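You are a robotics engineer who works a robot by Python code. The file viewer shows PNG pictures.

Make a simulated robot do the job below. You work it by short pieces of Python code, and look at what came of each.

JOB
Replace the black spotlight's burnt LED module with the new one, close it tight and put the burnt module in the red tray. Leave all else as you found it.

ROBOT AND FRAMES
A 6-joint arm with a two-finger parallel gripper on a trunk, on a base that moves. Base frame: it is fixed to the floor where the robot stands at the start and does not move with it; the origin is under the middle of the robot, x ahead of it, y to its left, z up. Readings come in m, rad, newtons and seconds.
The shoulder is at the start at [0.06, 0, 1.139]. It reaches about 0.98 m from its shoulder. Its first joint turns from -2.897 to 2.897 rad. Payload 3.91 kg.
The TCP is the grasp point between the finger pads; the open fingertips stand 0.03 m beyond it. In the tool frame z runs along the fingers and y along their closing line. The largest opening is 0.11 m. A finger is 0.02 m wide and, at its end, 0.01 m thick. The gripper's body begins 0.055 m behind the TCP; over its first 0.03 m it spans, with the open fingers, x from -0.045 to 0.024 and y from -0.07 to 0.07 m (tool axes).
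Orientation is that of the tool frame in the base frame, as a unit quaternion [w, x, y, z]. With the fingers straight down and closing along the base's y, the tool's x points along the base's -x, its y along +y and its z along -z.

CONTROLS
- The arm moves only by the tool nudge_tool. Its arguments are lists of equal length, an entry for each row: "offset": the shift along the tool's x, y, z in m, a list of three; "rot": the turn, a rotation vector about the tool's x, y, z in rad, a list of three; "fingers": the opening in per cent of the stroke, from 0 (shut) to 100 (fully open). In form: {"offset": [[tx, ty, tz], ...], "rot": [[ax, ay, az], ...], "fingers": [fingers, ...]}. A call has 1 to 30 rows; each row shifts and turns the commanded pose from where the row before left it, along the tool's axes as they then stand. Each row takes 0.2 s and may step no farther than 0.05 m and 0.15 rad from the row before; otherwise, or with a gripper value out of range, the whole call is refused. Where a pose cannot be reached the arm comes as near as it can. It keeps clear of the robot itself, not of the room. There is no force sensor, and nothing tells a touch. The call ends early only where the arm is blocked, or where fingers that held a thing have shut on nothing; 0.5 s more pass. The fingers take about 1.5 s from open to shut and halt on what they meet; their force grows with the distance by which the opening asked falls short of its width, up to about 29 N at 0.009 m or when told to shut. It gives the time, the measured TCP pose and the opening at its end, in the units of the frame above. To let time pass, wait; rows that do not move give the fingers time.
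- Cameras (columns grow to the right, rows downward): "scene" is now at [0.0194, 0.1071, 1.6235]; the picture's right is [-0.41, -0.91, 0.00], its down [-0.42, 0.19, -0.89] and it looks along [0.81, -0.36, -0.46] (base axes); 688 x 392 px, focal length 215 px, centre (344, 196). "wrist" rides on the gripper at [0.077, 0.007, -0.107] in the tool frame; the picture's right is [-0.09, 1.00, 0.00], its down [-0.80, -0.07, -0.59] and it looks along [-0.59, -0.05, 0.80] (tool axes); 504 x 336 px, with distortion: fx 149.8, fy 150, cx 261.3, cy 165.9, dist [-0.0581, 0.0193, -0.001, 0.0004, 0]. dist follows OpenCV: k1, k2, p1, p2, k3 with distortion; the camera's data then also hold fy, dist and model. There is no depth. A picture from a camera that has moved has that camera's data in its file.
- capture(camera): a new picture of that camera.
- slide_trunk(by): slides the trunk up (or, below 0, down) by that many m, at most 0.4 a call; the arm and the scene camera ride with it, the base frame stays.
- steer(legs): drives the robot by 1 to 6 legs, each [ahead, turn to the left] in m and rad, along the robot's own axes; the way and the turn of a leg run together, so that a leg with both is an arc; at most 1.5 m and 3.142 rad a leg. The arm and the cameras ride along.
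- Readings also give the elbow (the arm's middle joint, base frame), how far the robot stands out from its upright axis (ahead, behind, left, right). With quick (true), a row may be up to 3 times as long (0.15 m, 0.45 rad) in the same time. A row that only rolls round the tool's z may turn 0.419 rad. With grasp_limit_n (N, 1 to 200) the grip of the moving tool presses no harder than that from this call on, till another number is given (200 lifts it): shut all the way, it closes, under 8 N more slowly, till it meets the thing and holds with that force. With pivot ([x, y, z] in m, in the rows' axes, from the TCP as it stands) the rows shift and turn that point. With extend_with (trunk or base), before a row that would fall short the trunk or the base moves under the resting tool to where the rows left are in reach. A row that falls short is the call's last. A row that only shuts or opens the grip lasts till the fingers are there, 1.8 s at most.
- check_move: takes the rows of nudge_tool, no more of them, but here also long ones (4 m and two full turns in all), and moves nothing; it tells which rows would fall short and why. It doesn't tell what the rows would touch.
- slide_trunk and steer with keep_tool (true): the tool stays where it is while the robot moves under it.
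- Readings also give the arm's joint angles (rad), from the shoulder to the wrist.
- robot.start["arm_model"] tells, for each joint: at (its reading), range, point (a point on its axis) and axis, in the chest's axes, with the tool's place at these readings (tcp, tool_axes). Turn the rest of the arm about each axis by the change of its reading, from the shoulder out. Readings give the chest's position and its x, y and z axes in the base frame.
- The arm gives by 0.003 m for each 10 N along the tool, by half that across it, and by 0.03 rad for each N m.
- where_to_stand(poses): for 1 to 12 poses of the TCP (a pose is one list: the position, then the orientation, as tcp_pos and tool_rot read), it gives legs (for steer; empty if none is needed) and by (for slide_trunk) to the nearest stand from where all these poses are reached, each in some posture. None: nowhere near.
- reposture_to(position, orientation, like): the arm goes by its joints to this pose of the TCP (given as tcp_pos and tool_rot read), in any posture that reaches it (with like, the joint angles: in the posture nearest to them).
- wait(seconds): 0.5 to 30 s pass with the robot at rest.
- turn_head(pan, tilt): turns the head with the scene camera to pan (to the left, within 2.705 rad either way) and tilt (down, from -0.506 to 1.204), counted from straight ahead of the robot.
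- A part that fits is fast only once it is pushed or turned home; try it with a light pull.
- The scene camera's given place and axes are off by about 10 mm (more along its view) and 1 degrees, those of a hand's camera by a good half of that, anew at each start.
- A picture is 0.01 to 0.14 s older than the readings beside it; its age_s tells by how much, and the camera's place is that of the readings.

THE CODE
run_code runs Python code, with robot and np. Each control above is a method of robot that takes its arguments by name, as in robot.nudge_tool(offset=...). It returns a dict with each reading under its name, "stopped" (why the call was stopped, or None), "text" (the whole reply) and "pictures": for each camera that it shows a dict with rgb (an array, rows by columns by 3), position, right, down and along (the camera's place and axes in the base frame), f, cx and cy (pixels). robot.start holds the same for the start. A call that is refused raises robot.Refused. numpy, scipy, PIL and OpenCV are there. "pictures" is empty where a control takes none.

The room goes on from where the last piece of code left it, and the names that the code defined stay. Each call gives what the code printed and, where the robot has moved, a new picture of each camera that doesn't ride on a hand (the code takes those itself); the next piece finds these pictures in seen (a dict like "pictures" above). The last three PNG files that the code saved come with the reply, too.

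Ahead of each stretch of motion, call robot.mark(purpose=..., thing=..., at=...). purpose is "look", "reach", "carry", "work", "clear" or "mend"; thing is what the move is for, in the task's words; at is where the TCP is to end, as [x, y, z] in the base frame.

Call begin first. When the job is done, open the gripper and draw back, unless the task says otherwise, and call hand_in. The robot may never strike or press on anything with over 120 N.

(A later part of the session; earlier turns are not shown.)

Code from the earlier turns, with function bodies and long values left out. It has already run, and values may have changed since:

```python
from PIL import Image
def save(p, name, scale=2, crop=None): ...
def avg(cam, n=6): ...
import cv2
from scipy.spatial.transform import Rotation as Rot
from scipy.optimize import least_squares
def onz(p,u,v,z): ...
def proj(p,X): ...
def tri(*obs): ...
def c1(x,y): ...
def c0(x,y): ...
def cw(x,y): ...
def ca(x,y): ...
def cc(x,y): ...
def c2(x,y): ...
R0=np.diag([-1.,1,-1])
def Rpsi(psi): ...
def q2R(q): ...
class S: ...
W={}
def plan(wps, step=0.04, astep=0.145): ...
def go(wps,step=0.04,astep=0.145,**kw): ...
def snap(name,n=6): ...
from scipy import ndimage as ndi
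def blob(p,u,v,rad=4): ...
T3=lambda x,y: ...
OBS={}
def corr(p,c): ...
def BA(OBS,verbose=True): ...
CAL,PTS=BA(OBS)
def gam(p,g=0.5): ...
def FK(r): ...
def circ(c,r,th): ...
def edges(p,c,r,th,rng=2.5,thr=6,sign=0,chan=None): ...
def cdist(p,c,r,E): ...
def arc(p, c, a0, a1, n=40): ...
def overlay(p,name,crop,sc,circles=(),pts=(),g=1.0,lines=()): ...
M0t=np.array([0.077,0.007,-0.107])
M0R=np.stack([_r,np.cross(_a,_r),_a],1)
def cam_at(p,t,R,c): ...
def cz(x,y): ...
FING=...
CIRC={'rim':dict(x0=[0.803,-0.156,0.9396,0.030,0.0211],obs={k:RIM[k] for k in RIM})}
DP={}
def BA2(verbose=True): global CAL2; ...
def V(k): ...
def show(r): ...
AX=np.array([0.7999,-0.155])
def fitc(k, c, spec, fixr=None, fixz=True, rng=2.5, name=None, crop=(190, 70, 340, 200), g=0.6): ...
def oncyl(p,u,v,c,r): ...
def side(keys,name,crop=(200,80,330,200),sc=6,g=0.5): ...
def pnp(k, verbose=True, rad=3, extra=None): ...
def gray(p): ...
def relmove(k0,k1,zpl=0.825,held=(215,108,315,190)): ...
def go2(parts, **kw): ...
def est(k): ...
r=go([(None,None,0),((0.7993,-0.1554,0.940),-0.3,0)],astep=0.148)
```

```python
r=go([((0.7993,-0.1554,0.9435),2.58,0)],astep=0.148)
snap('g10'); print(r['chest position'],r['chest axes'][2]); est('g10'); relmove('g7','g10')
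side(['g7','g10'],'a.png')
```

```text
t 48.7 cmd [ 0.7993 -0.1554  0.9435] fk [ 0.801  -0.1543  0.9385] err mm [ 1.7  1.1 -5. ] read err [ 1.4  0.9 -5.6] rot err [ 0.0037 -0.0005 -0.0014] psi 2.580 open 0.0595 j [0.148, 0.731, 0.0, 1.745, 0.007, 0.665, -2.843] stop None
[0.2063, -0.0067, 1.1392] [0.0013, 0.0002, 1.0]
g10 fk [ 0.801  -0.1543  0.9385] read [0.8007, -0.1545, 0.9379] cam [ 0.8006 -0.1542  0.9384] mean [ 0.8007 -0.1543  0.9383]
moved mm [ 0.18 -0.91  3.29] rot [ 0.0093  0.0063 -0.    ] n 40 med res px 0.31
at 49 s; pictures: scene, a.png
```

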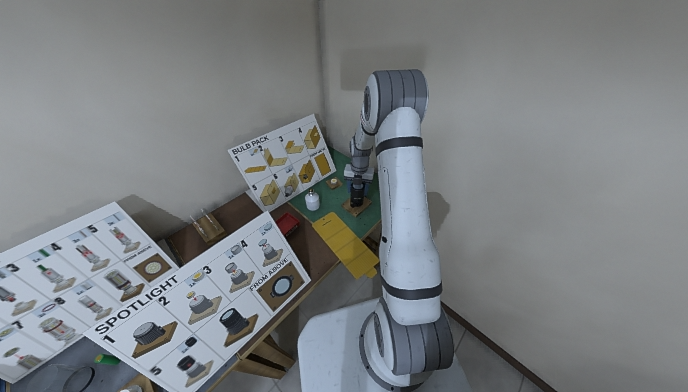

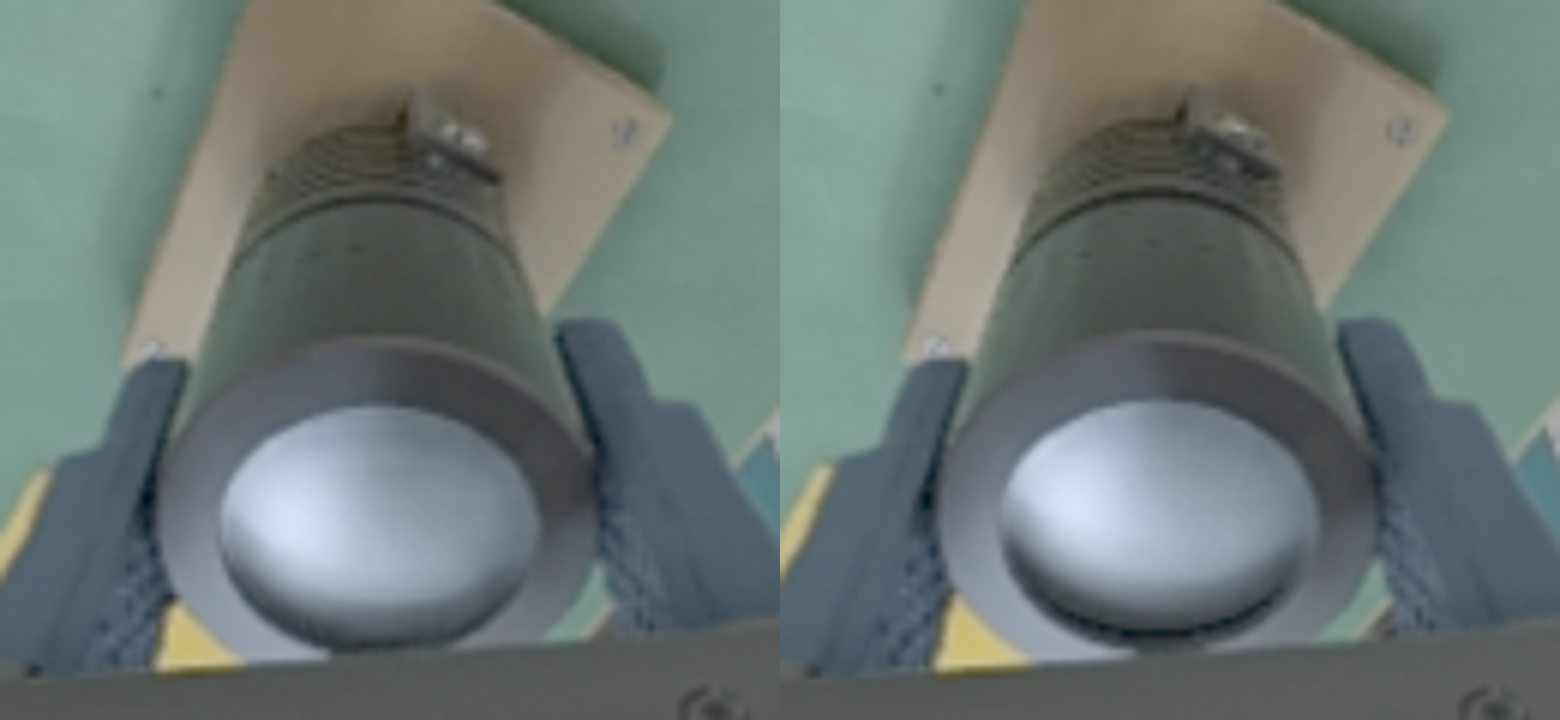

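```python
r=go([((0.7993,-0.1554,0.9375),None,0),(None,None,66),(None,-3.15,66)],astep=0.415)
snap('g11'); est('g11')
r=go([(None,None,0),((0.7993,-0.1554,0.9445),-0.3,0)],astep=0.148)
snap('g12'); print(r['chest position'],r['chest axes'][2]); est('g12'); relmove('g9','g12')
for k in ('g11','g12'):
    p=V(k); fitc(k,p['t']+[0,0,0.011],[(0.0205,-60,60),(0.0293,95,112),(0.0293,-112,-95)],fixr=True,fixz=False)
side(['g9','g12'],'a.png')
```

```text
t 52.6 cmd [ 0.7993 -0.1554  0.9375] fk [ 0.8005 -0.1561  0.9371] err mm [ 1.2 -0.7 -0.4] read err [ 0.6 -0.8  0. ] rot err [ 0.0012  0.0001 -0.0075] psi -3.150 open 0.0722 j [0.148, 0.737, 0.0, 1.738, 0.002, 0.667, 2.897] stop None
g11 fk [ 0.8005 -0.1561  0.9371] read [0.7999, -0.1562, 0.9375] cam [ 0.8021 -0.1554  0.9359] mean [ 0.8008 -0.1559  0.9368]
t 57.7 cmd [ 0.7993 -0.1554  0.9445] fk [ 0.7993 -0.1548  0.9449] err mm [-0.   0.6  0.4] read err [0.8 0.8 0.7] rot err [-0.0013  0.0028 -0.0056] psi -0.300 open 0.0592 j [0.145, 0.721, 0.0, 1.742, -0.003, 0.681, 0.052] stop None
[0.2042, -0.0076, 1.1386] [0.0002, 0.0, 1.0]
g12 fk [ 0.7993 -0.1548  0.9449] read [0.8001, -0.1546, 0.9452] cam [ 0.8007 -0.154   0.946 ] mean [ 0.8    -0.1545  0.9454]
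moved mm [-2.37  0.71  8.2 ] rot [ 0.0031 -0.0039 -0.0018] n 45 med res px 0.61
fit [ 0.7999 -0.1555  0.948 ] r [0.0205 0.0293 0.0293] in tool mm [ -0.55  -0.58 -10.91] rms 0.19 [24, 8, 8]
fit [ 0.7998 -0.155   0.9562] r [0.0205 0.0293 0.0293] in tool mm [ -0.54  -0.09 -11.32] rms 0.27 [20, 8, 8]
at 58 s; pictures: scene, a.png
```

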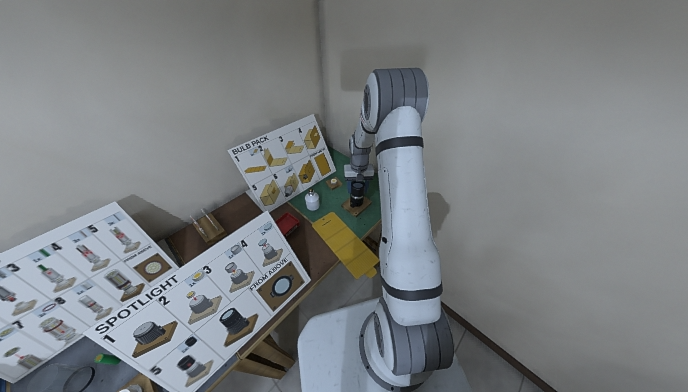

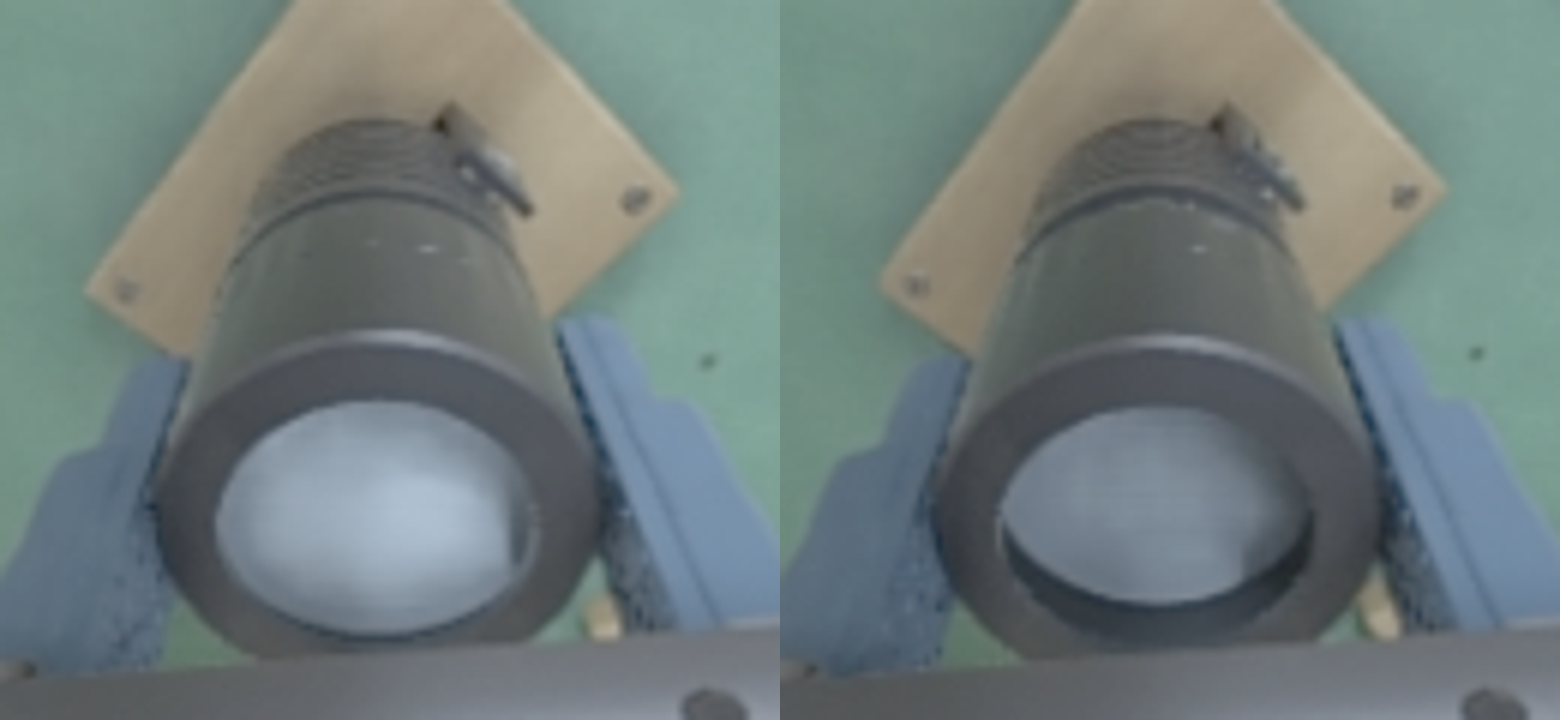

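```python
TZ=0.8207
A_=np.array([np.cos(0.452),np.sin(0.452)]); B_=np.array([-A_[1],A_[0]])
ab=lambda X:np.array([X[:2]@A_,X[:2]@B_]); xy=lambda a,b:a*A_+b*B_
print('edge',[ab(onz(V('g3'),*cw(*q),TZ)) for q in [(1150,272),(1386,2),(990,455)]],'spot',ab(AX),'card',ab(onz(V('g1'),*cw(580,175),TZ)),ab(onz(V('g1'),*cw(525,490),TZ)))
PB=xy(0.58,-0.607); print(PB)
robot.mark(purpose='carry', thing="spotlight's bezel, set aside on the mat", at=[PB[0],PB[1],0.864])
r=go([((0.7993,-0.1554,0.998),None,0,0.009)])
snap('b1'); est('b1')
r=go([((PB[0],PB[1]+0.04,0.995),-0.9,0,0.025),((PB[0],PB[1],0.96),-1.12,0,0.025),((PB[0],PB[1],0.885),None,0,0.025)])
snap('b2'); est('b2')
save(W['b1'],'a.png',3); save(W['b2'],'b.png',3)
```

```text
edge [array([ 0.5219, -0.5964]), array([ 0.5248, -0.681 ]), array([ 0.523 , -0.4892])] spot [ 0.6519 -0.4888] card [ 0.6968 -0.3895] [ 0.53  -0.367]
[ 0.7869 -0.2927]
t 59.2 cmd [ 0.7993 -0.1554  0.998 ] fk [ 0.7997 -0.156   0.9997] err mm [ 0.4 -0.6  1.7] read err [0.7 0.  2. ] rot err [-0.0018  0.002  -0.0098] psi -0.300 open 0.0592 j [0.147, 0.63, 0.0, 1.726, -0.003, 0.787, 0.054] stop None
b1 fk [ 0.7997 -0.156   0.9997] read [0.8, -0.1554, 1.0] cam [ 0.801  -0.1537  0.9989] mean [ 0.8002 -0.155   0.9996]
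t 61.8 cmd [ 0.7869 -0.2927  0.885 ] fk [ 0.786  -0.2952  0.8864] err mm [-0.9 -2.5  1.4] read err [-0.5 -1.6  0.6] rot err [-0.0005  0.0018 -0.0053] psi -1.120 open 0.0592 j [0.382, 0.895, 0.0, 1.583, -0.002, 0.665, 0.634] stop None
b2 fk [ 0.786  -0.2952  0.8864] read [0.7864, -0.2943, 0.8856] cam [ 0.7877 -0.2936  0.8863] mean [ 0.7867 -0.2943  0.8861]
at 62 s; pictures: scene, a.png, b.png
```

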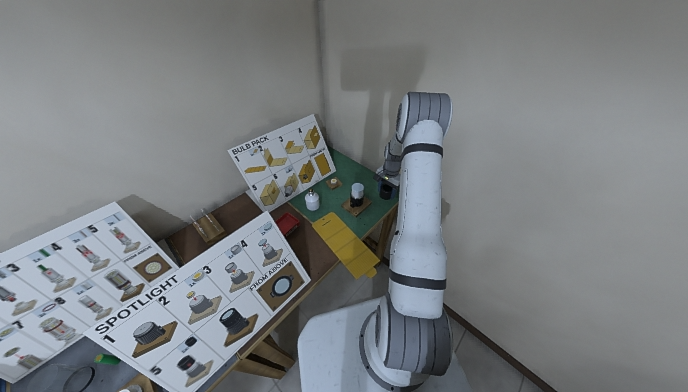

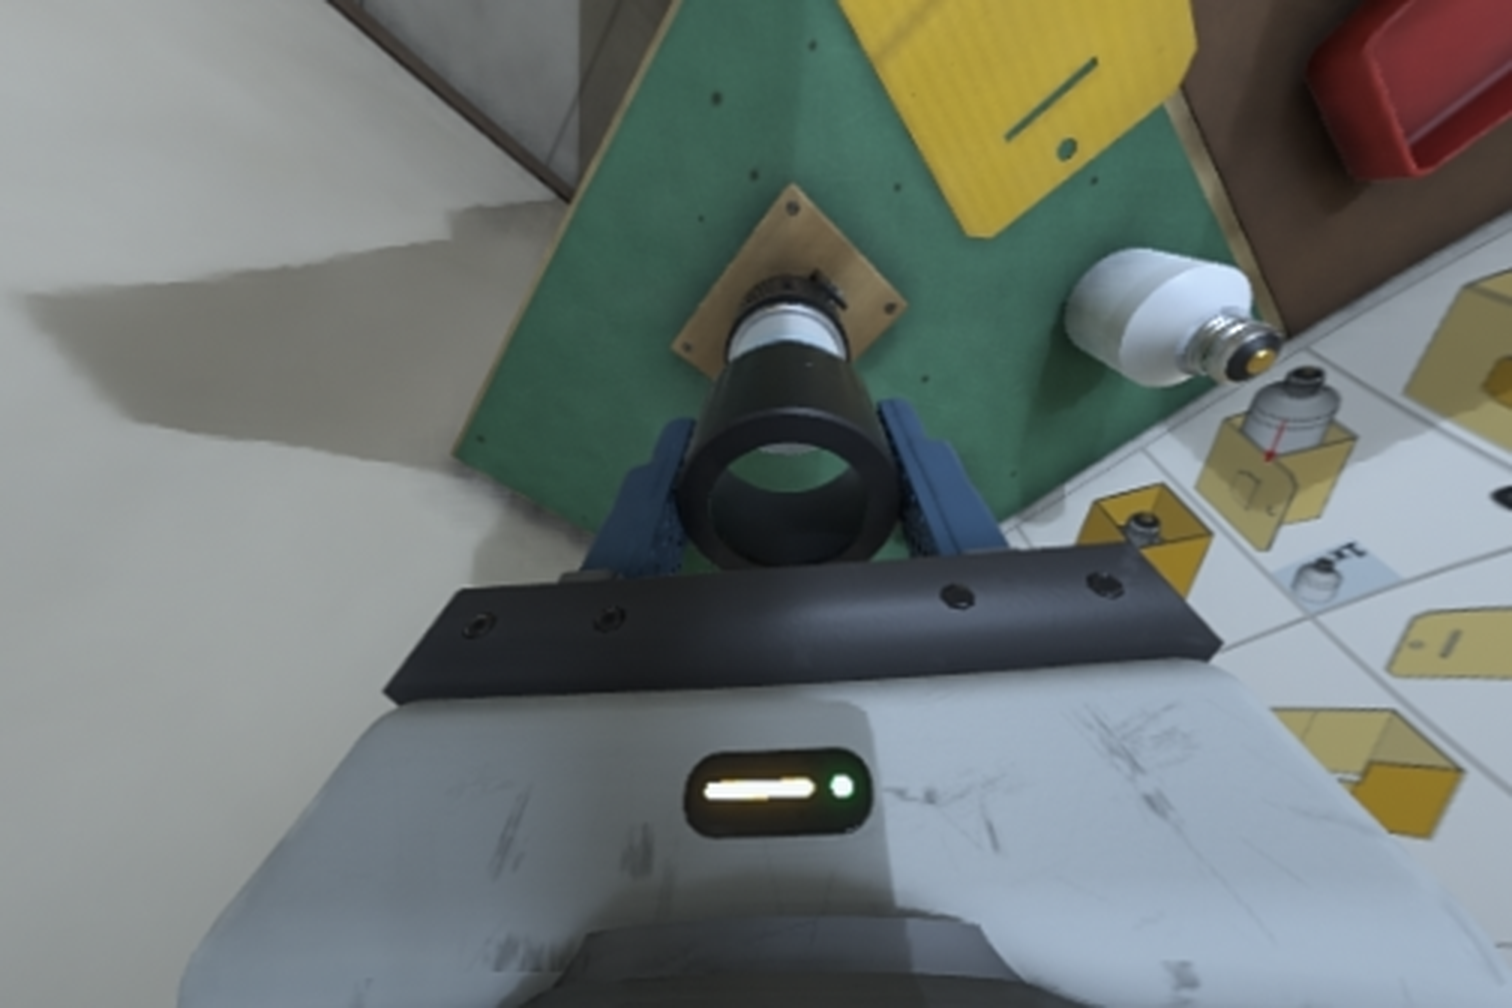

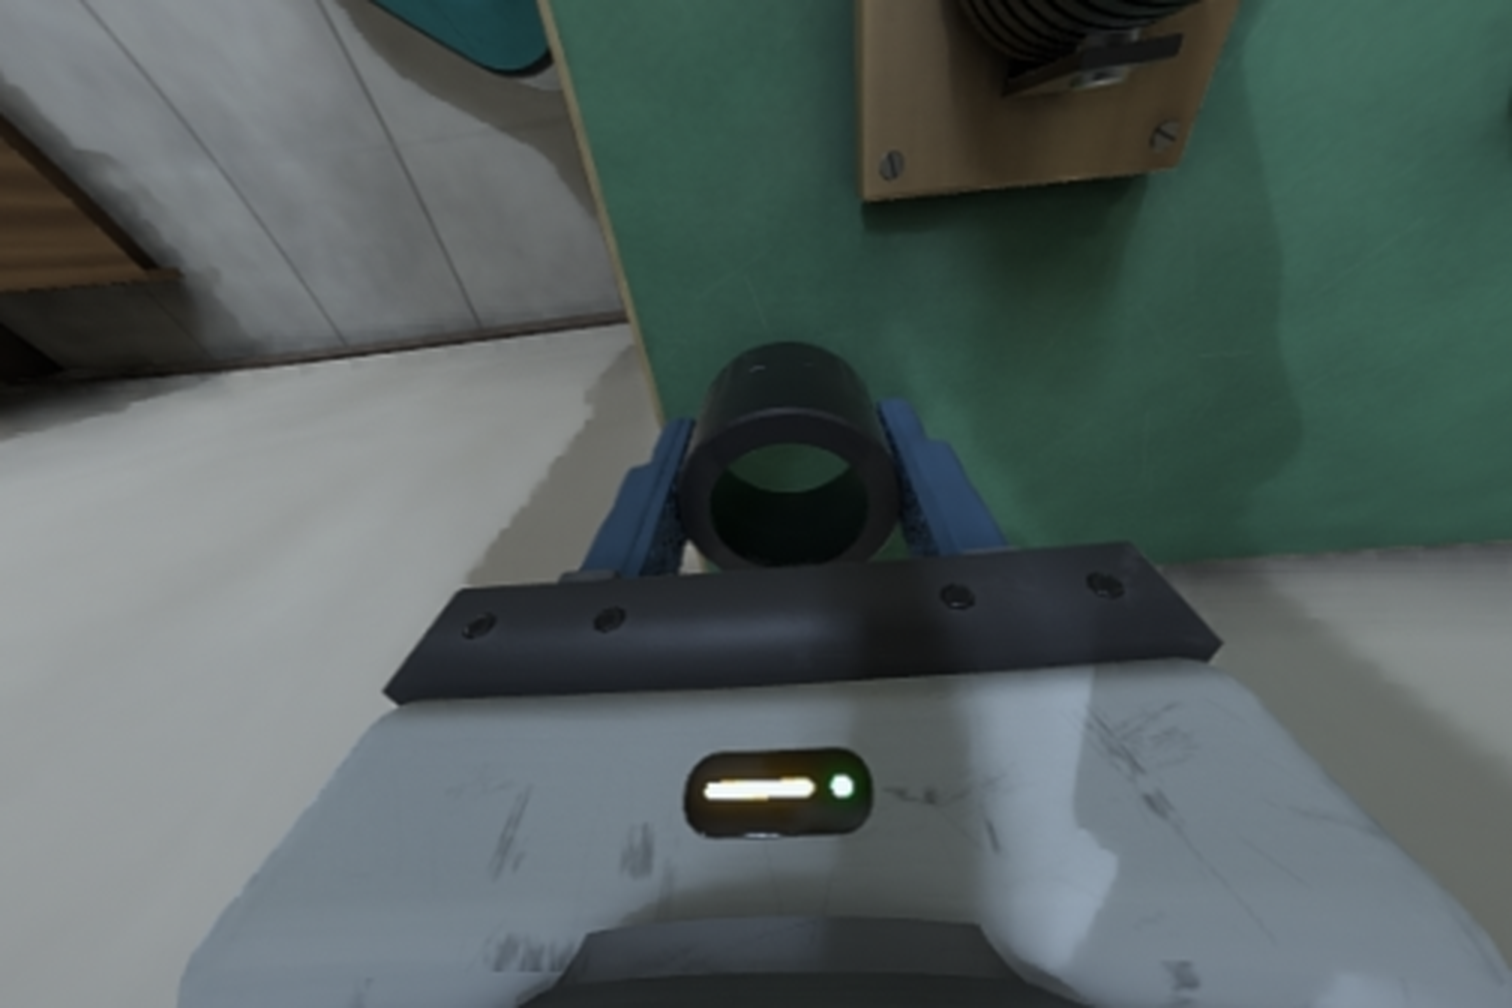

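```python
def VT(k):
    # the view in an ideal tool pose (psi=0 at the origin), for things in the grip
    return cam_at(W[k],np.zeros(3),R0,CAL2)
p=VT('b2')
fitc(p,[0,0,0.011],[(0.0205,-50,50),(0.0293,95,112),(0.0293,-112,-95)],fixr=True,fixz=False)
for z in (-0.040,-0.042,-0.044):
    fitc(p,[0,0,z],[(0.0297,-60,60),(0.0265,130,230)],name='a.png')
    fitc(VT('b1'),[0,0,z],[(0.0297,-40,40),(0.0265,130,230)])
print('right edge',ab(onz(V('b2'),*cw(1300,553),TZ)))
print(proj(V('b2'),PTS['s4'])*3+1.5)
```

```text
fit [ 0.0007 -0.0002  0.0111] r [0.0205 0.0293 0.0293] in tool mm [ -0.65  -0.18 -11.13] rms 0.30 [19, 8, 7]
fit [ 0.0027 -0.0002 -0.04  ] r [0.0306 0.0284] in tool mm [-2.75 -0.16 40.  ] rms 0.12 [24, 20]
fit [ 0.0016 -0.     -0.04  ] r [0.0296 0.0293] in tool mm [-1.58 -0.03 40.  ] rms 0.30 [15, 1]
fit [ 0.0039 -0.0003 -0.042 ] r [0.0311 0.0227] in tool mm [-3.87 -0.28 42.  ] rms 0.14 [24, 0]
fit [ 0.0035 -0.0002 -0.042 ] r [0.0308 0.0291] in tool mm [-3.45 -0.19 42.  ] rms 0.19 [15, 20]
fit [ 0.0049 -0.0004 -0.044 ] r [0.0315 0.0215] in tool mm [-4.89 -0.36 44.  ] rms 0.13 [24, 0]
fit [ 0.0031 -0.0003 -0.044 ] r [0.03   0.0257] in tool mm [-3.11 -0.31 44.  ] rms 0.29 [15, 0]
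right edge [ 0.8465 -0.7286]
[[895.405  151.6321]]
at 62 s; pictures: a.png
```

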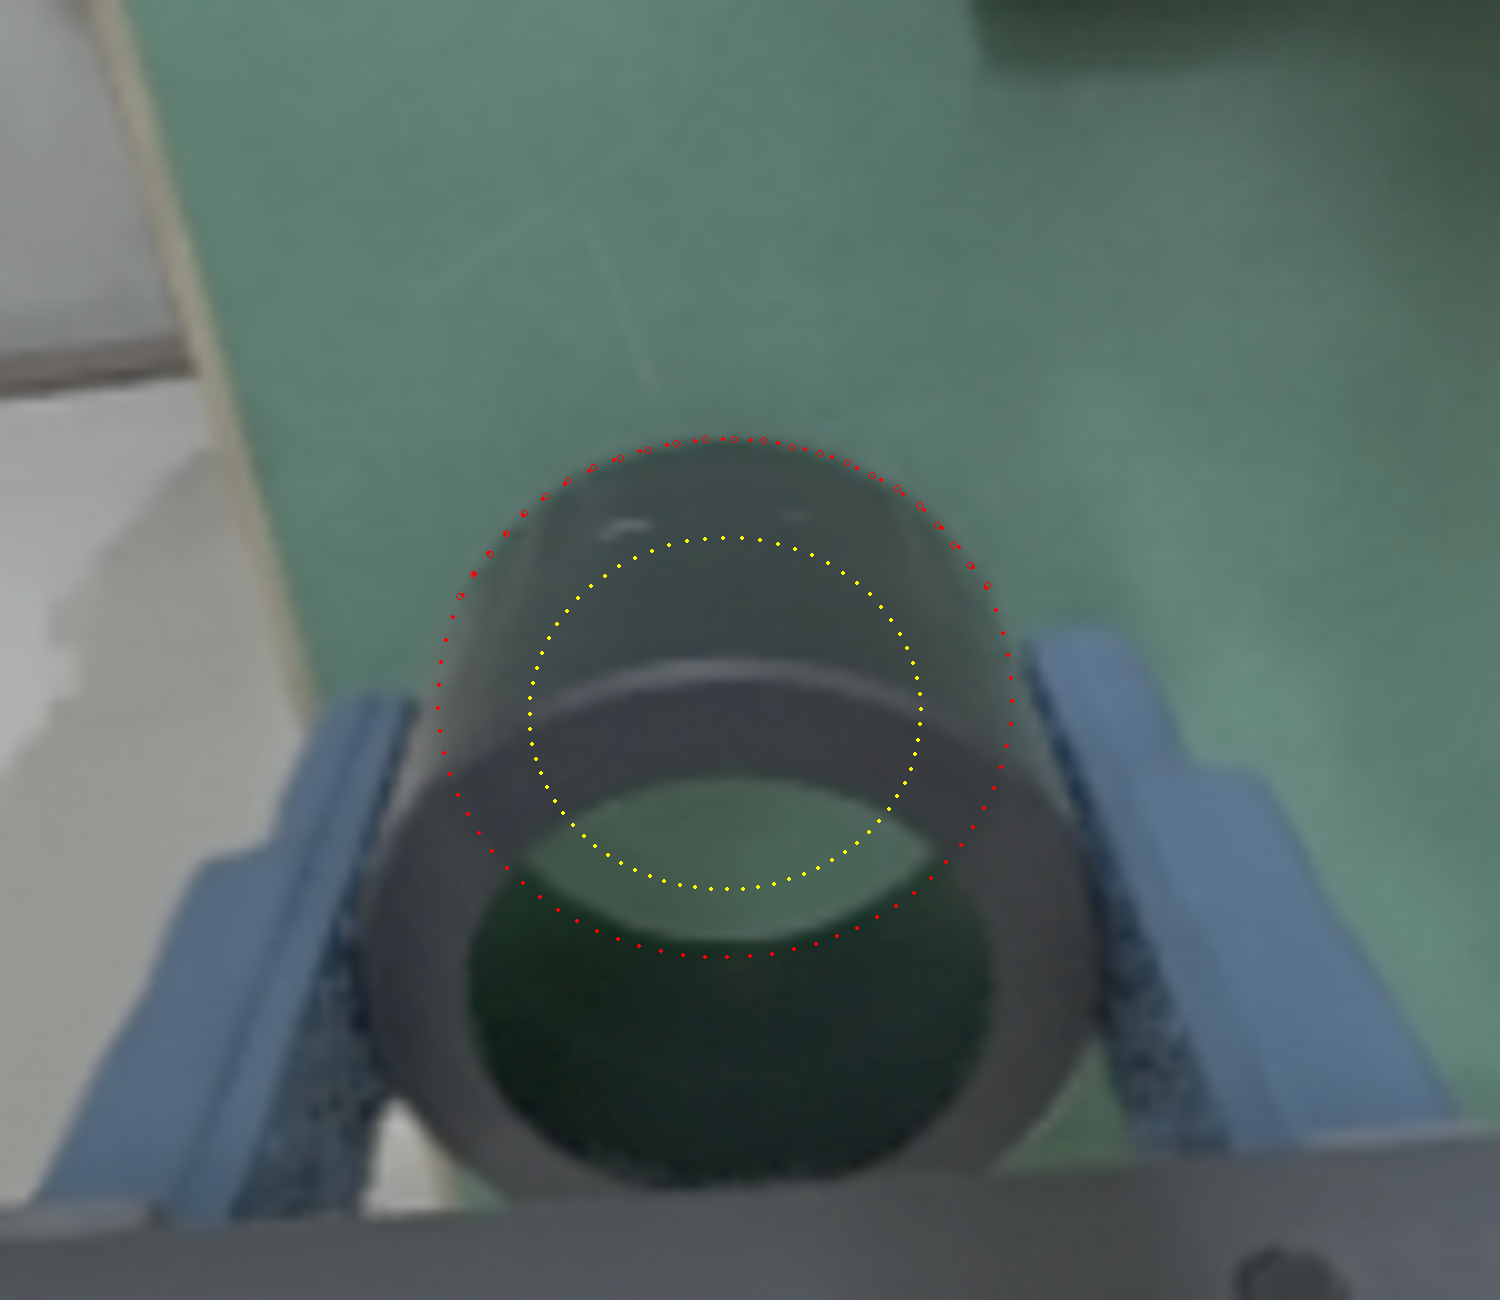

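```python
PTS['s3']=PTS['s2']+PTS['s4']-PTS['s1']
def patches(keys,names,name,rad=9,sc=8):
    rows=[]
    for k in keys:
        p=V(k); row=[]
        for n in names:
            uv=proj(p,PTS[n])[0]; ok=(PTS[n]-p['position'])@p['along']>0.03 and 0<uv[0]<503 and 0<uv[1]<190
            if not ok: row.append(np.zeros((2*rad*sc,2*rad*sc,3),np.uint8)); continue
            M=np.array([[1/sc,0,uv[0]-rad+.5/sc],[0,1/sc,uv[1]-rad+.5/sc]])
            im=cv2.warpAffine(gam(p,0.7),M,(2*rad*sc,2*rad*sc),flags=cv2.INTER_CUBIC|cv2.WARP_INVERSE_MAP)
            cv2.circle(im,(rad*sc,rad*sc),2,(255,0,0),-1); cv2.putText(im,k+' '+n,(2,12),0,0.45,(255,255,255)); im[:1]=0; im[:,:1]=0; row.append(im)
        rows.append(np.hstack(row))
    Image.fromarray(np.vstack(rows)).save(name)
patches(['a4','g0','g1','g2','g3','g6','g12','b1','b2'],['s1','s2','s3','s4','d1','d2','d4','d5','d6','d7','d8','hole'],'a.png')
```

```text
at 62 s; pictures: a.png
```

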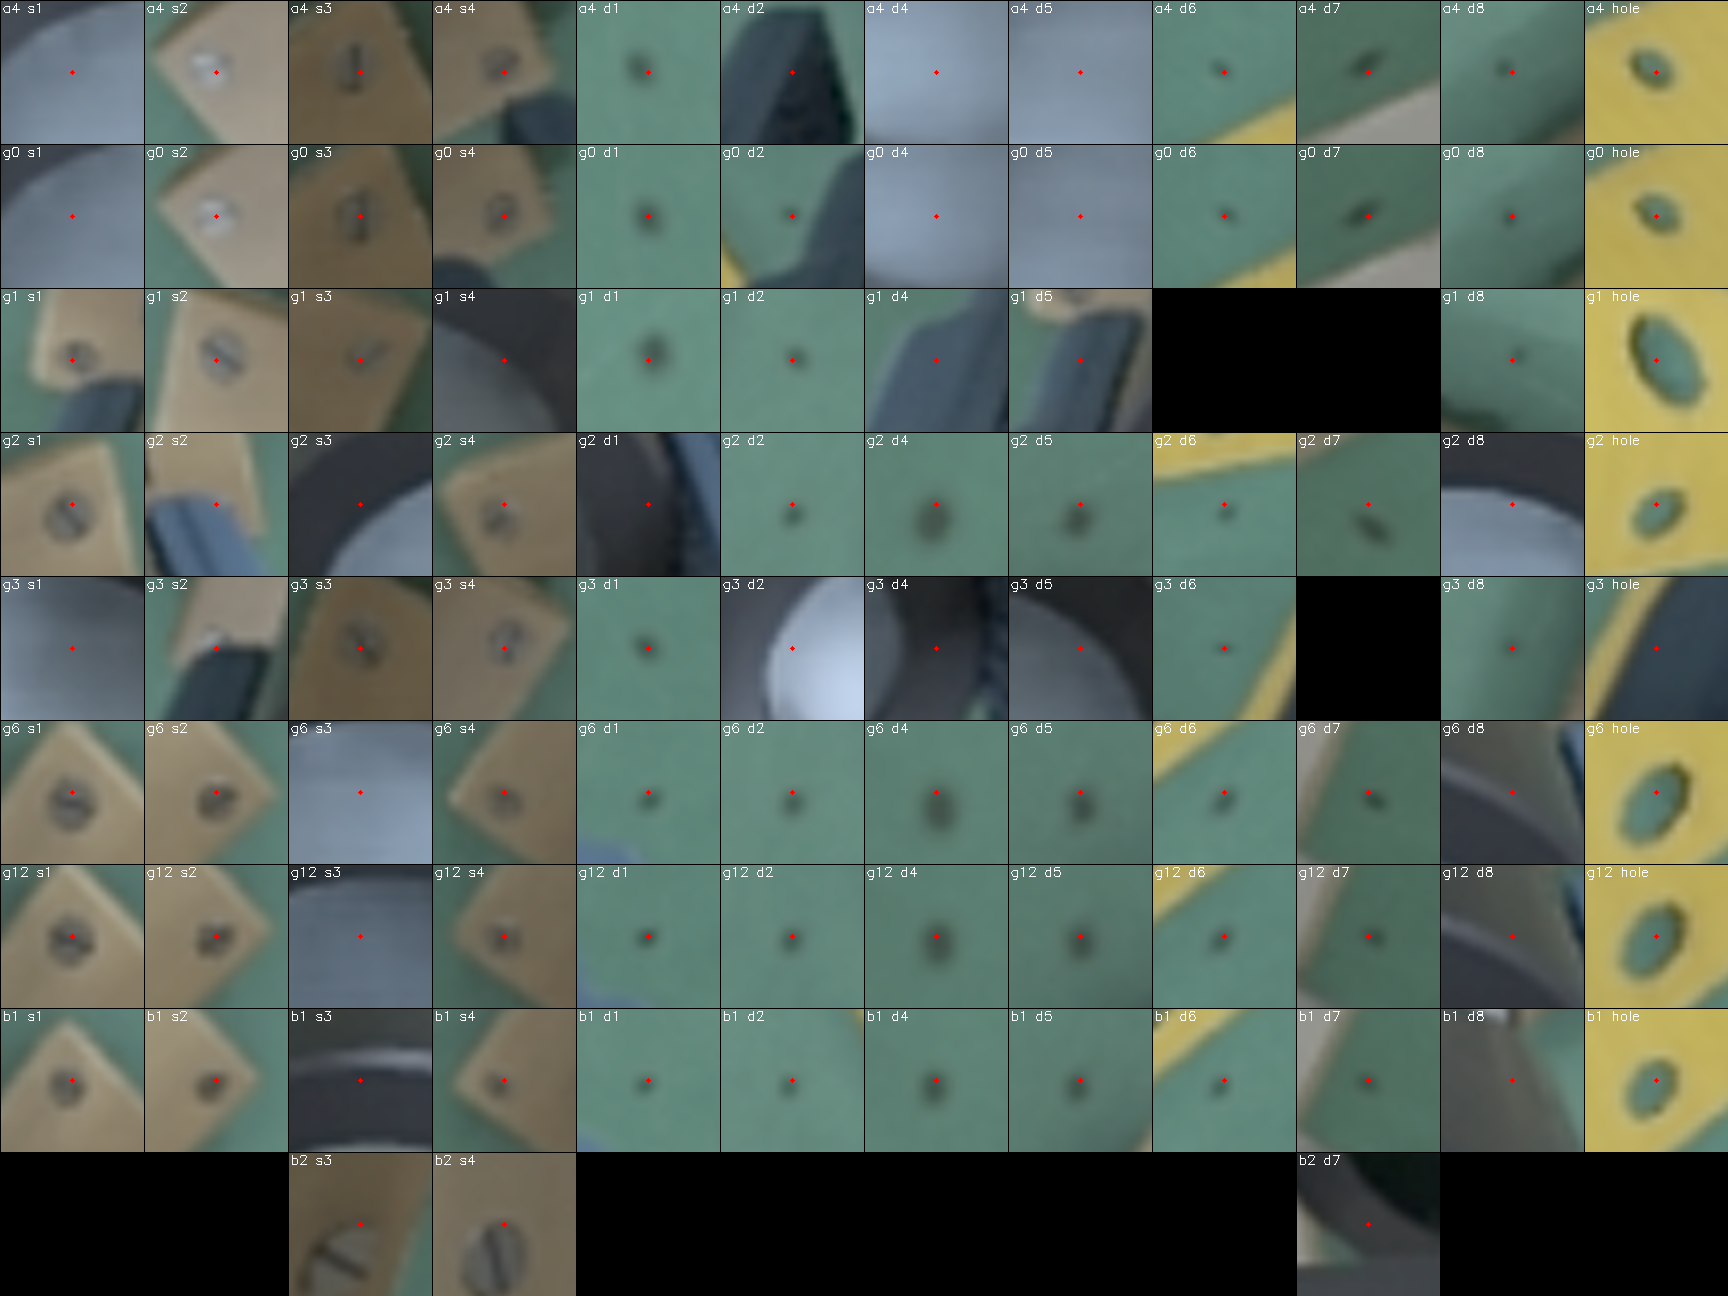

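```python
def pose0(k):
    p=W[k]; t,R=FK(p['r']); Rc=np.stack([p['right'],p['down'],p['along']],1)@M0R.T; U,_,Vt=np.linalg.svd(Rc); Rc=U@Vt
    Rm=Rot.from_matrix([R,Rc,q2R(p['r']['tool_rot'])]).mean(weights=[.4,.45,.15]).as_matrix()
    return (t+np.array(p['r']['tcp_pos'])+p['position']-Rm@M0t)/3, Rm
def V(k):
    t,R=pose0(k); d=DP.get(k,np.zeros(6))
    return cam_at(W[k],t+d[:3],Rot.from_rotvec(d[3:]).as_matrix()@R,CAL2)
def feat(k,n,start=None):
    # centre of a speck, screw or hole, found in a patch rectified onto its plane
    p=V(k); X=PTS[n].copy() if start is None else onz(p,*start,PTS[n][2])
    h=0.006 if n[0]!='h' else 0.008; g=np.linspace(-h,h,25); gx,gy=[a.ravel() for a in np.meshgrid(g,g)]; m=gx**2+gy**2<=h*h; gx,gy=gx[m],gy[m]
    img=p['rgb'].astype(float)
    for it in range(2):
        uv=proj(p,X+np.stack([gx,gy,0*gx],1)); P=np.stack([ndi.map_coordinates(img[...,j],[uv[:,1],uv[:,0]],order=1) for j in range(3)],1)
        if n[0]!='d': P=((P[:,0]-P[:,2])/(P[:,0]+P[:,2]+1)*100)[:,None]
        def res(a):
            rr=np.hypot(gx-a[0],gy-a[1])
            G=np.exp(-rr**2/(2*a[2]**2)) if n[0]=='d' else 1/(1+np.exp((rr-2*a[2])/0.0006))
            A=np.stack([G,np.ones_like(G),gx,gy],1); return (A@np.linalg.lstsq(A,P,rcond=None)[0]-P).ravel()
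        a=least_squares(res,[0,0,0.0015],bounds=([-.004,-.004,.0006],[.004,.004,.003]),x_scale=.001).x; X[:2]+=a[:2]
    return proj(p,X)[0]
DP.clear()
vis={'a3':'s2 s3 s4','a2':'s1 s2 s3','a1':'s1 s2 s4','a4':'s2 s3 s4 d1 d6 d7 d8 hole','g0':'s2 s3 s4 d1 d6 d7 d8 hole','g1':'s2 s3 d1 d2 d8 hole','g2':'s1 s4 d2 d4 d5 d6 d7 hole','g3':'s3 s4 d1 d6','g6':'s1 s2 s4 d1 d2 d4 d5 d6 d7 hole','g12':'s1 s2 s4 d1 d2 d4 d5 d6 d7 hole','b1':'s1 s2 s4 d1 d2 d3 d4 d5 d6 d7 hole','g5':'s2 s3 s4 d1 d6 d7 d8 hole','g8':'s2 s3 s4 d1 d6 d7 d8 hole','g11':'s2 s3 s4 d1 d6 d7 d8 hole','g9':'s1 s2 s4 d1 d2 d4 d5 d6 d7 hole'}
for k,v in vis.items():
    for n in v.split(): OBS.setdefault(n,{})[k]=feat(k,n)
OBS['s4']['b2']=feat('b2','s4',cw(892,165)); OBS['s3']['b2']=feat('b2','s3',cw(1165,135))
def BA3(verbose=(),intr=False):
    global CAL2
    views=sorted({k for n in OBS for k in OBS[n]}|{k for n in CIRC for k in CIRC[n]['obs']}); names=list(OBS); fk={k:pose0(k) for k in views}
    x0=[CAL2,[0.009,0.8207,0.839]]+[DP.get(k,np.zeros(6)) for k in views]+[PTS[n] for n in names]+[CIRC[n]['x0'] for n in CIRC]
    idx=np.cumsum([0]+[len(x) for x in x0]); vn={k:[n for n in names if k in OBS[n]] for k in views}
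    vuv={k:np.array([OBS[n][k] for n in vn[k]]) for k in views}; vs={k:np.array([[0.15 if n[0]=='d' else 0.25] for n in vn[k]]) for k in views}
    def un(a):
        L=[a[idx[i]:idx[i+1]] for i in range(len(x0))]; nv=len(views)
        return L[0],L[1],dict(zip(views,L[2:2+nv])),dict(zip(names,L[2+nv:])),dict(zip(CIRC,L[2+nv+len(names):]))
    def res(a):
        c,m,dp,P,Ci=un(a); out=[c[:3]/0.004,c[3:]/0.01,[(m[0]-0.01)/0.002]]
        C={k:cam_at(W[k],fk[k][0]+dp[k][:3],Rot.from_rotvec(dp[k][3:]).as_matrix()@fk[k][1],c) for k in views}
        for k in views:
            out+= [dp[k][:3]/0.0006,dp[k][3:]/0.001]
            if vn[k]: out.append(((proj(C[k],np.array([P[n] for n in vn[k]]))-vuv[k])/vs[k]).ravel())
        out.append([(P[n][2]-m[1 if n[0]=='d' else 2])/0.0001 for n in names if n[0] in 'ds'])
        for n in CIRC:
            for k,Es in CIRC[n]['obs'].items():
                for j,E in enumerate(Es):
                    if len(E): out.append(cdist(C[k],Ci[n][:3],Ci[n][3+j],E)/0.7)
        C0=cam_at(W['a1'],np.zeros(3),np.eye(3),c)
        out.append(((proj(C0,[[sx*m[0],sy*o/2,0.03] for o,sy,sx,uv in FING])-np.array([f[3] for f in FING]))/0.4).ravel())
        return np.concatenate(out)
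    sol=least_squares(res,np.concatenate(x0),loss='soft_l1',f_scale=2,x_scale=0.001,max_nfev=12)
    sd=np.sqrt(np.diag(np.linalg.inv(sol.jac.T@sol.jac)))
    c,m,dp,P,Ci=un(sol.x); sc,sm,_,_,sC=un(sd); CAL2=c; DP.update(dp); PTS.update(P)
    for n in CIRC: CIRC[n]['x0']=Ci[n]
    print('c',c,'sd',sc,'m',m,sm); print('circ',Ci,sC); print('fing',np.round(sol.fun[-2*len(FING):]*.4,2))
    for k in views:
        if verbose=='all' or k in verbose:
            p=V(k); print(k,np.round(dp[k]*1000,1),'t',p['t'],'t-cmd',np.round((p['t']-W[k]['cmd'][0])*1000,1),'res',{n:round(float(np.linalg.norm(proj(p,PTS[n])[0]-OBS[n][k])),2) for n in vn[k]})
    return m
import time; t0=time.time(); m=BA3('all'); print(time.time()-t0)
print((PTS['s1']+PTS['s2']+PTS['s3']+PTS['s4'])/4,[ab(PTS[n]) for n in ('s1','s2','s3','s4')])
```

```text
c [-0.0044 -0.0011  0.0023 -0.0014 -0.0018  0.0084] sd [0.0003 0.0002 0.0004 0.0012 0.0013 0.0018] m [0.0094 0.8206 0.8382] [0.0002 0.0006 0.0006]
circ {'rim': array([ 0.8009, -0.1549,  0.9429,  0.0294,  0.0206])} {'rim': array([0.0002, 0.0002, 0.0006, 0.0002, 0.0001])}
fing [ 0.31 -0.15  0.56  0.07 -0.84  0.43 -0.67  0.26  0.12 -0.08  0.07  0.02 -0.34  0.42  0.05  0.41]
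a1 [ 0.5  0.3 -0.6  0.2 -0.   1.4] t [ 0.7464 -0.1439  1.0408] t-cmd [1.4 1.1 0.8] res {'d1': 0.05, 'd2': 0.1, 'd3': 0.03, 'd4': 0.08, 'd5': 0.05, 'd6': 0.05, 'd7': 0.2, 'hole': 0.25, 's1': 0.52, 's2': 0.78, 's4': 2.06}
a2 [-0.1  0.1 -0.3 -0.2 -0.6  0.7] t [ 0.7907 -0.1504  1.0093] t-cmd [ 0.7  1.6 -0.7] res {'d1': 0.03, 'd2': 0.08, 'd3': 0.13, 'd4': 0.11, 'd5': 0.16, 'd8': 0.12, 's1': 0.24, 's2': 0.23, 's3': 0.06}
a3 [ 0.5 -0.2  0.6 -0.5  0.2  1.5] t [ 0.8037 -0.1543  0.9788] t-cmd [ 0.9  0.1 -1.2] res {'d1': 0.06, 'd2': 0.11, 'd3': 0.17, 'd6': 0.06, 'd7': 0.15, 'd8': 0.16, 'hole': 0.35, 's2': 0.08, 's4': 0.4, 's3': 0.13}
a4 [ 0.2 -0.4  0.1  0.1 -0.1 -0.8] t [ 0.8013 -0.1558  0.9298] t-cmd [ 1.5 -0.2 -1.2] res {'d1': 0.03, 'd6': 0.07, 'd7': 0.06, 'd8': 0.1, 'hole': 0.1, 's2': 0.12, 's4': 0.14, 's3': 0.22}
b1 [ 0.   0.1  0.3 -0.   0.1  0.9] t [ 0.8002 -0.155   0.9998] t-cmd [0.9 0.4 1.8] res {'d1': 0.06, 'd2': 0.1, 'd3': 0.03, 'd4': 0.04, 'd5': 0.04, 'd6': 0.06, 'd7': 0.08, 'hole': 0.09, 's1': 0.17, 's2': 0.86, 's4': 0.59}
b2 [-0.3  1.1 -0.3  0.   0.1 -0.1] t [ 0.7864 -0.2933  0.8858] t-cmd [-0.5 -0.6  0.8] res {'s4': 0.23, 's3': 0.1}
g0 [ 0.5 -0.3  0.6 -0.1 -0.1  0.7] t [ 0.8006 -0.1549  0.9305] t-cmd [ 1.3  0.5 -0.5] res {'d1': 0.03, 'd6': 0.06, 'd7': 0.07, 'd8': 0.07, 'hole': 0.11, 's2': 0.1, 's4': 0.11, 's3': 0.08}
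g1 [-0.5 -0.1  0.6  0.3  0.2 -1.1] t [ 0.8004 -0.155   0.9306] t-cmd [ 1.1  0.4 -0.7] res {'d1': 0.11, 'd2': 0.11, 'd8': 0.19, 'hole': 0.4, 's2': 0.13, 's3': 0.1}
g11 [ 0.1  0.4  0.3 -0.   0.  -0.5] t [ 0.8009 -0.1556  0.9372] t-cmd [ 1.6 -0.2 -0.3] res {'d1': 0.05, 'd6': 0.02, 'd7': 0.06, 'd8': 0.07, 'hole': 0.05, 's2': 0.06, 's4': 0.09, 's3': 0.24}
g12 [-0.3 -0.1  0.2 -0.1  0.1 -0. ] t [ 0.7997 -0.1545  0.9456] t-cmd [0.4 0.9 1.1] res {'d1': 0.1, 'd2': 0.03, 'd4': 0.01, 'd5': 0.03, 'd6': 0.02, 'd7': 0.06, 'hole': 0.07, 's1': 0.05, 's2': 0.17, 's4': 0.28}
g2 [-0.2 -0.1 -0.3  0.5 -0.  -1.6] t [ 0.801  -0.1552  0.9318] t-cmd [ 1.7  0.2 -1. ] res {'d2': 0.05, 'd4': 0.06, 'd5': 0.03, 'd6': 0.06, 'd7': 0.17, 'hole': 0.06, 's1': 0.16, 's4': 0.05}
g3 [ 0.2 -0.2 -0.3 -0.1 -0.  -0.2] t [ 0.8005 -0.1547  0.9323] t-cmd [ 1.2  0.7 -3.7] res {'d1': 0.12, 'd6': 0.03, 's4': 0.06, 's3': 0.17}
g5 [ 0.3 -0.3 -0.3 -0.  -0.1 -0.6] t [ 0.8006 -0.1552  0.9333] t-cmd [ 1.3  0.2 -0.7] res {'d1': 0.06, 'd6': 0.03, 'd7': 0.06, 'd8': 0.05, 'hole': 0.04, 's2': 0.11, 's4': 0.11, 's3': 0.06}
g6 [-0.7  0.5 -0.1 -0.2  0.3 -1.4] t [ 0.8008 -0.1551  0.9341] t-cmd [ 1.5  0.3 -4.4] res {'d1': 0.05, 'd2': 0.06, 'd4': 0.08, 'd5': 0.04, 'd6': 0.11, 'd7': 0.04, 'hole': 0.01, 's1': 0.1, 's2': 0.09, 's4': 0.26}
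g8 [-0.3 -0.4 -0.2  0.5  0.2  0.8] t [ 0.8002 -0.1546  0.9359] t-cmd [0.9 0.8 0.4] res {'d1': 0.01, 'd6': 0.13, 'd7': 0.06, 'd8': 0.06, 'hole': 0.13, 's2': 0.04, 's4': 0.07, 's3': 0.22}
g9 [-0.8 -0.1 -0.4 -0.4  0.3  0.3] t [ 0.8012 -0.1552  0.9367] t-cmd [ 1.9  0.2 -3.3] res {'d1': 0.08, 'd2': 0.01, 'd4': 0.03, 'd5': 0.02, 'd6': 0.06, 'd7': 0.08, 'hole': 0.06, 's1': 0.08, 's2': 0.11, 's4': 0.23}
w2 [ 0.7  0.   0.2 -0.  -0.4  0.4] t [ 0.6043 -0.1169  1.0784] t-cmd [ 1.1  0.2 -0. ] res {'d1': 0.18, 'd2': 0.07, 'd3': 0.06, 'd4': 0.14, 'd5': 0.17, 's1': 0.32, 's2': 0.46}
3.614152193069458
[ 0.8007 -0.1549  0.8382] [array([ 0.6159, -0.4425]), array([ 0.6894, -0.4421]), array([ 0.6895, -0.5361]), array([ 0.6157, -0.5357])]
at 62 s; pictures: none, as the robot has not moved
```

```python
AX=np.array([0.8008,-0.1549]); TZ=0.8206
for n,k in [('s4','a1'),('s2','a1'),('s2','b1')]: OBS[n].pop(k)
p=VT('b2')
fitc(p,[0,0,0.011],[(0.0206,-50,50),(0.0294,95,112),(0.0294,-112,-95)],fixr=True,fixz=False)
for z in (-0.034,-0.036,-0.038): fitc(p,[0.0006,0,z],[(0.0297,-60,60),(0.0275,130,230)])
r=go([((PB[0],PB[1],0.865),None,0,0.01),((PB[0],PB[1],0.8555),None,0,0.005)])
snap('b3'); est('b3'); print(r['chest position'],r['chest axes'][2])
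side(['b2','b3'],'a.png')
```

```text
fit [ 0.0005 -0.0001  0.0114] r [0.0206 0.0294 0.0294] in tool mm [ -0.48  -0.06 -11.41] rms 0.29 [19, 8, 7]
fit [-0.0005  0.0002 -0.034 ] r [0.0295 0.0274] in tool mm [ 0.5   0.15 34.  ] rms 0.12 [24, 20]
fit [ 0.0005  0.0001 -0.036 ] r [0.0299 0.0278] in tool mm [-0.52  0.07 36.  ] rms 0.12 [24, 20]
fit [ 0.0016 -0.     -0.038 ] r [0.0304 0.0281] in tool mm [-1.6  -0.01 38.  ] rms 0.12 [24, 20]
t 63.0 cmd [ 0.7869 -0.2927  0.8555] fk [ 0.787  -0.2956  0.8577] err mm [ 0.1 -2.9  2.2] read err [ 0.5 -2.3  0.9] rot err [-0.0014  0.0001 -0.0053] psi -1.120 open 0.0592 j [0.382, 0.949, 0.0, 1.569, -0.002, 0.623, 0.634] stop None
b3 fk [ 0.787  -0.2956  0.8577] read [0.7874, -0.295, 0.8564] cam [ 0.7863 -0.294   0.8571] mean [ 0.7869 -0.2949  0.8571]
[0.2042, -0.0076, 1.1386] [0.0002, 0.0, 1.0]
at 63 s; pictures: scene, a.png
```

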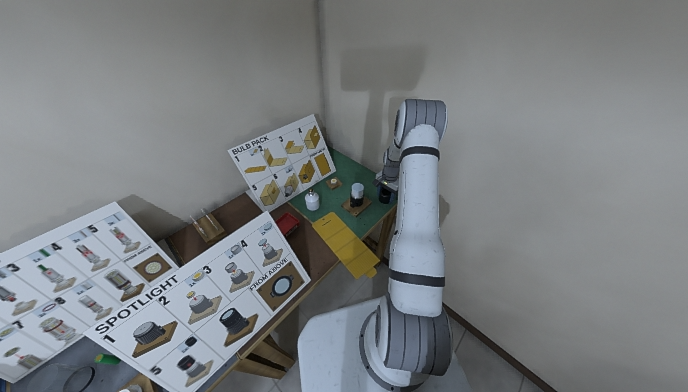

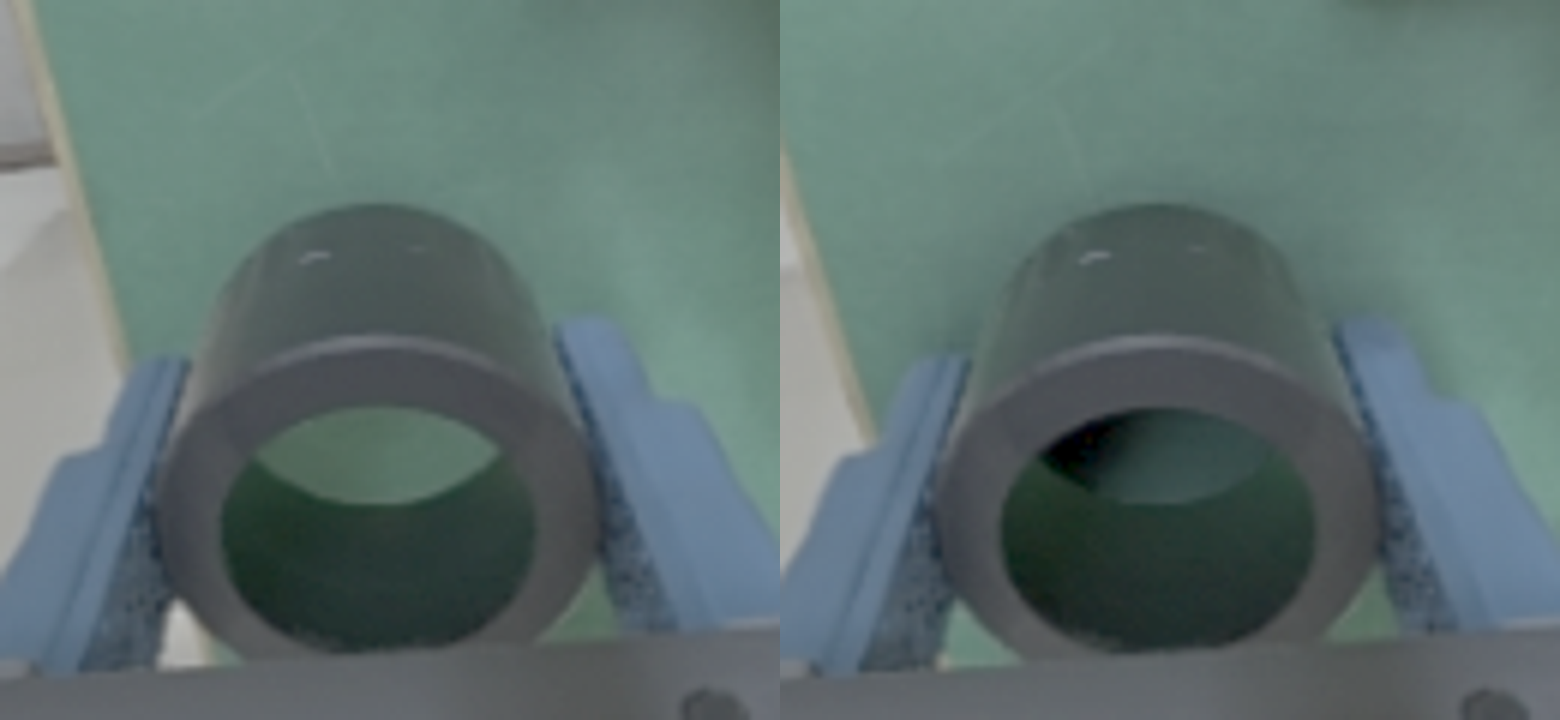

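```python
robot.mark(purpose='clear', thing="spotlight's bezel", at=[PB[0],PB[1],0.93])
r=go([(None,None,66)])
snap('b4')
fitc(VT('b4'),[0,0,0.011],[(0.0206,-50,50),(0.0294,95,112),(0.0294,-112,-95)],fixr=True,fixz=False)
r=go([((PB[0],PB[1],0.93),None,66,0.025)])
robot.mark(purpose='reach', thing="spotlight's lens", at=[AX[0],AX[1],0.962])
CM=AX-[0.001,0.0004]
r=go([((PB[0]+0.003,PB[1]+0.03,0.985),None,66,0.035),((CM[0],CM[1],0.985),None,66,0.03)])
snap('l1'); est('l1'); s4=avg('scene')
save(W['l1'],'a.png',3); save(W['l1'],'b.png',12,(205,75,325,180)); save(s4,'c.png',20,(325,165,395,225))
```

```text
t 63.5 cmd [ 0.7869 -0.2927  0.8555] fk [ 0.7865 -0.2953  0.8565] err mm [-0.4 -2.6  1. ] read err [ 0.5 -2.3  0.5] rot err [-0.0004  0.0018 -0.0053] psi -1.120 open 0.0731 j [0.382, 0.951, 0.0, 1.569, -0.002, 0.623, 0.634] stop None
fit [ 0.0003 -0.0002  0.0102] r [0.0206 0.0294 0.0294] in tool mm [ -0.3   -0.16 -10.19] rms 0.20 [19, 8, 8]
t 64.6 cmd [ 0.7869 -0.2927  0.93  ] fk [ 0.7858 -0.2951  0.9284] err mm [-1.1 -2.4 -1.6] read err [-1.6 -1.8 -1.6] rot err [-0.0004  0.0022 -0.0034] psi -1.120 open 0.0731 j [0.382, 0.819, 0.0, 1.593, -0.002, 0.731, 0.632] stop None
t 66.2 cmd [ 0.7998 -0.1553  0.985 ] fk [ 0.7982 -0.1565  0.9861] err mm [-1.6 -1.2  1.1] read err [-1.   0.1  0. ] rot err [-0.0017  0.0009 -0.0057] psi -1.120 open 0.0731 j [0.148, 0.649, 0.0, 1.737, -0.003, 0.756, 0.869] stop None
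l1 fk [ 0.7982 -0.1565  0.9861] read [0.7988, -0.1552, 0.985] cam [ 0.7993 -0.1552  0.9856] mean [ 0.7988 -0.1556  0.9856]
at 66 s; pictures: scene, a.png, b.png, c.png
```

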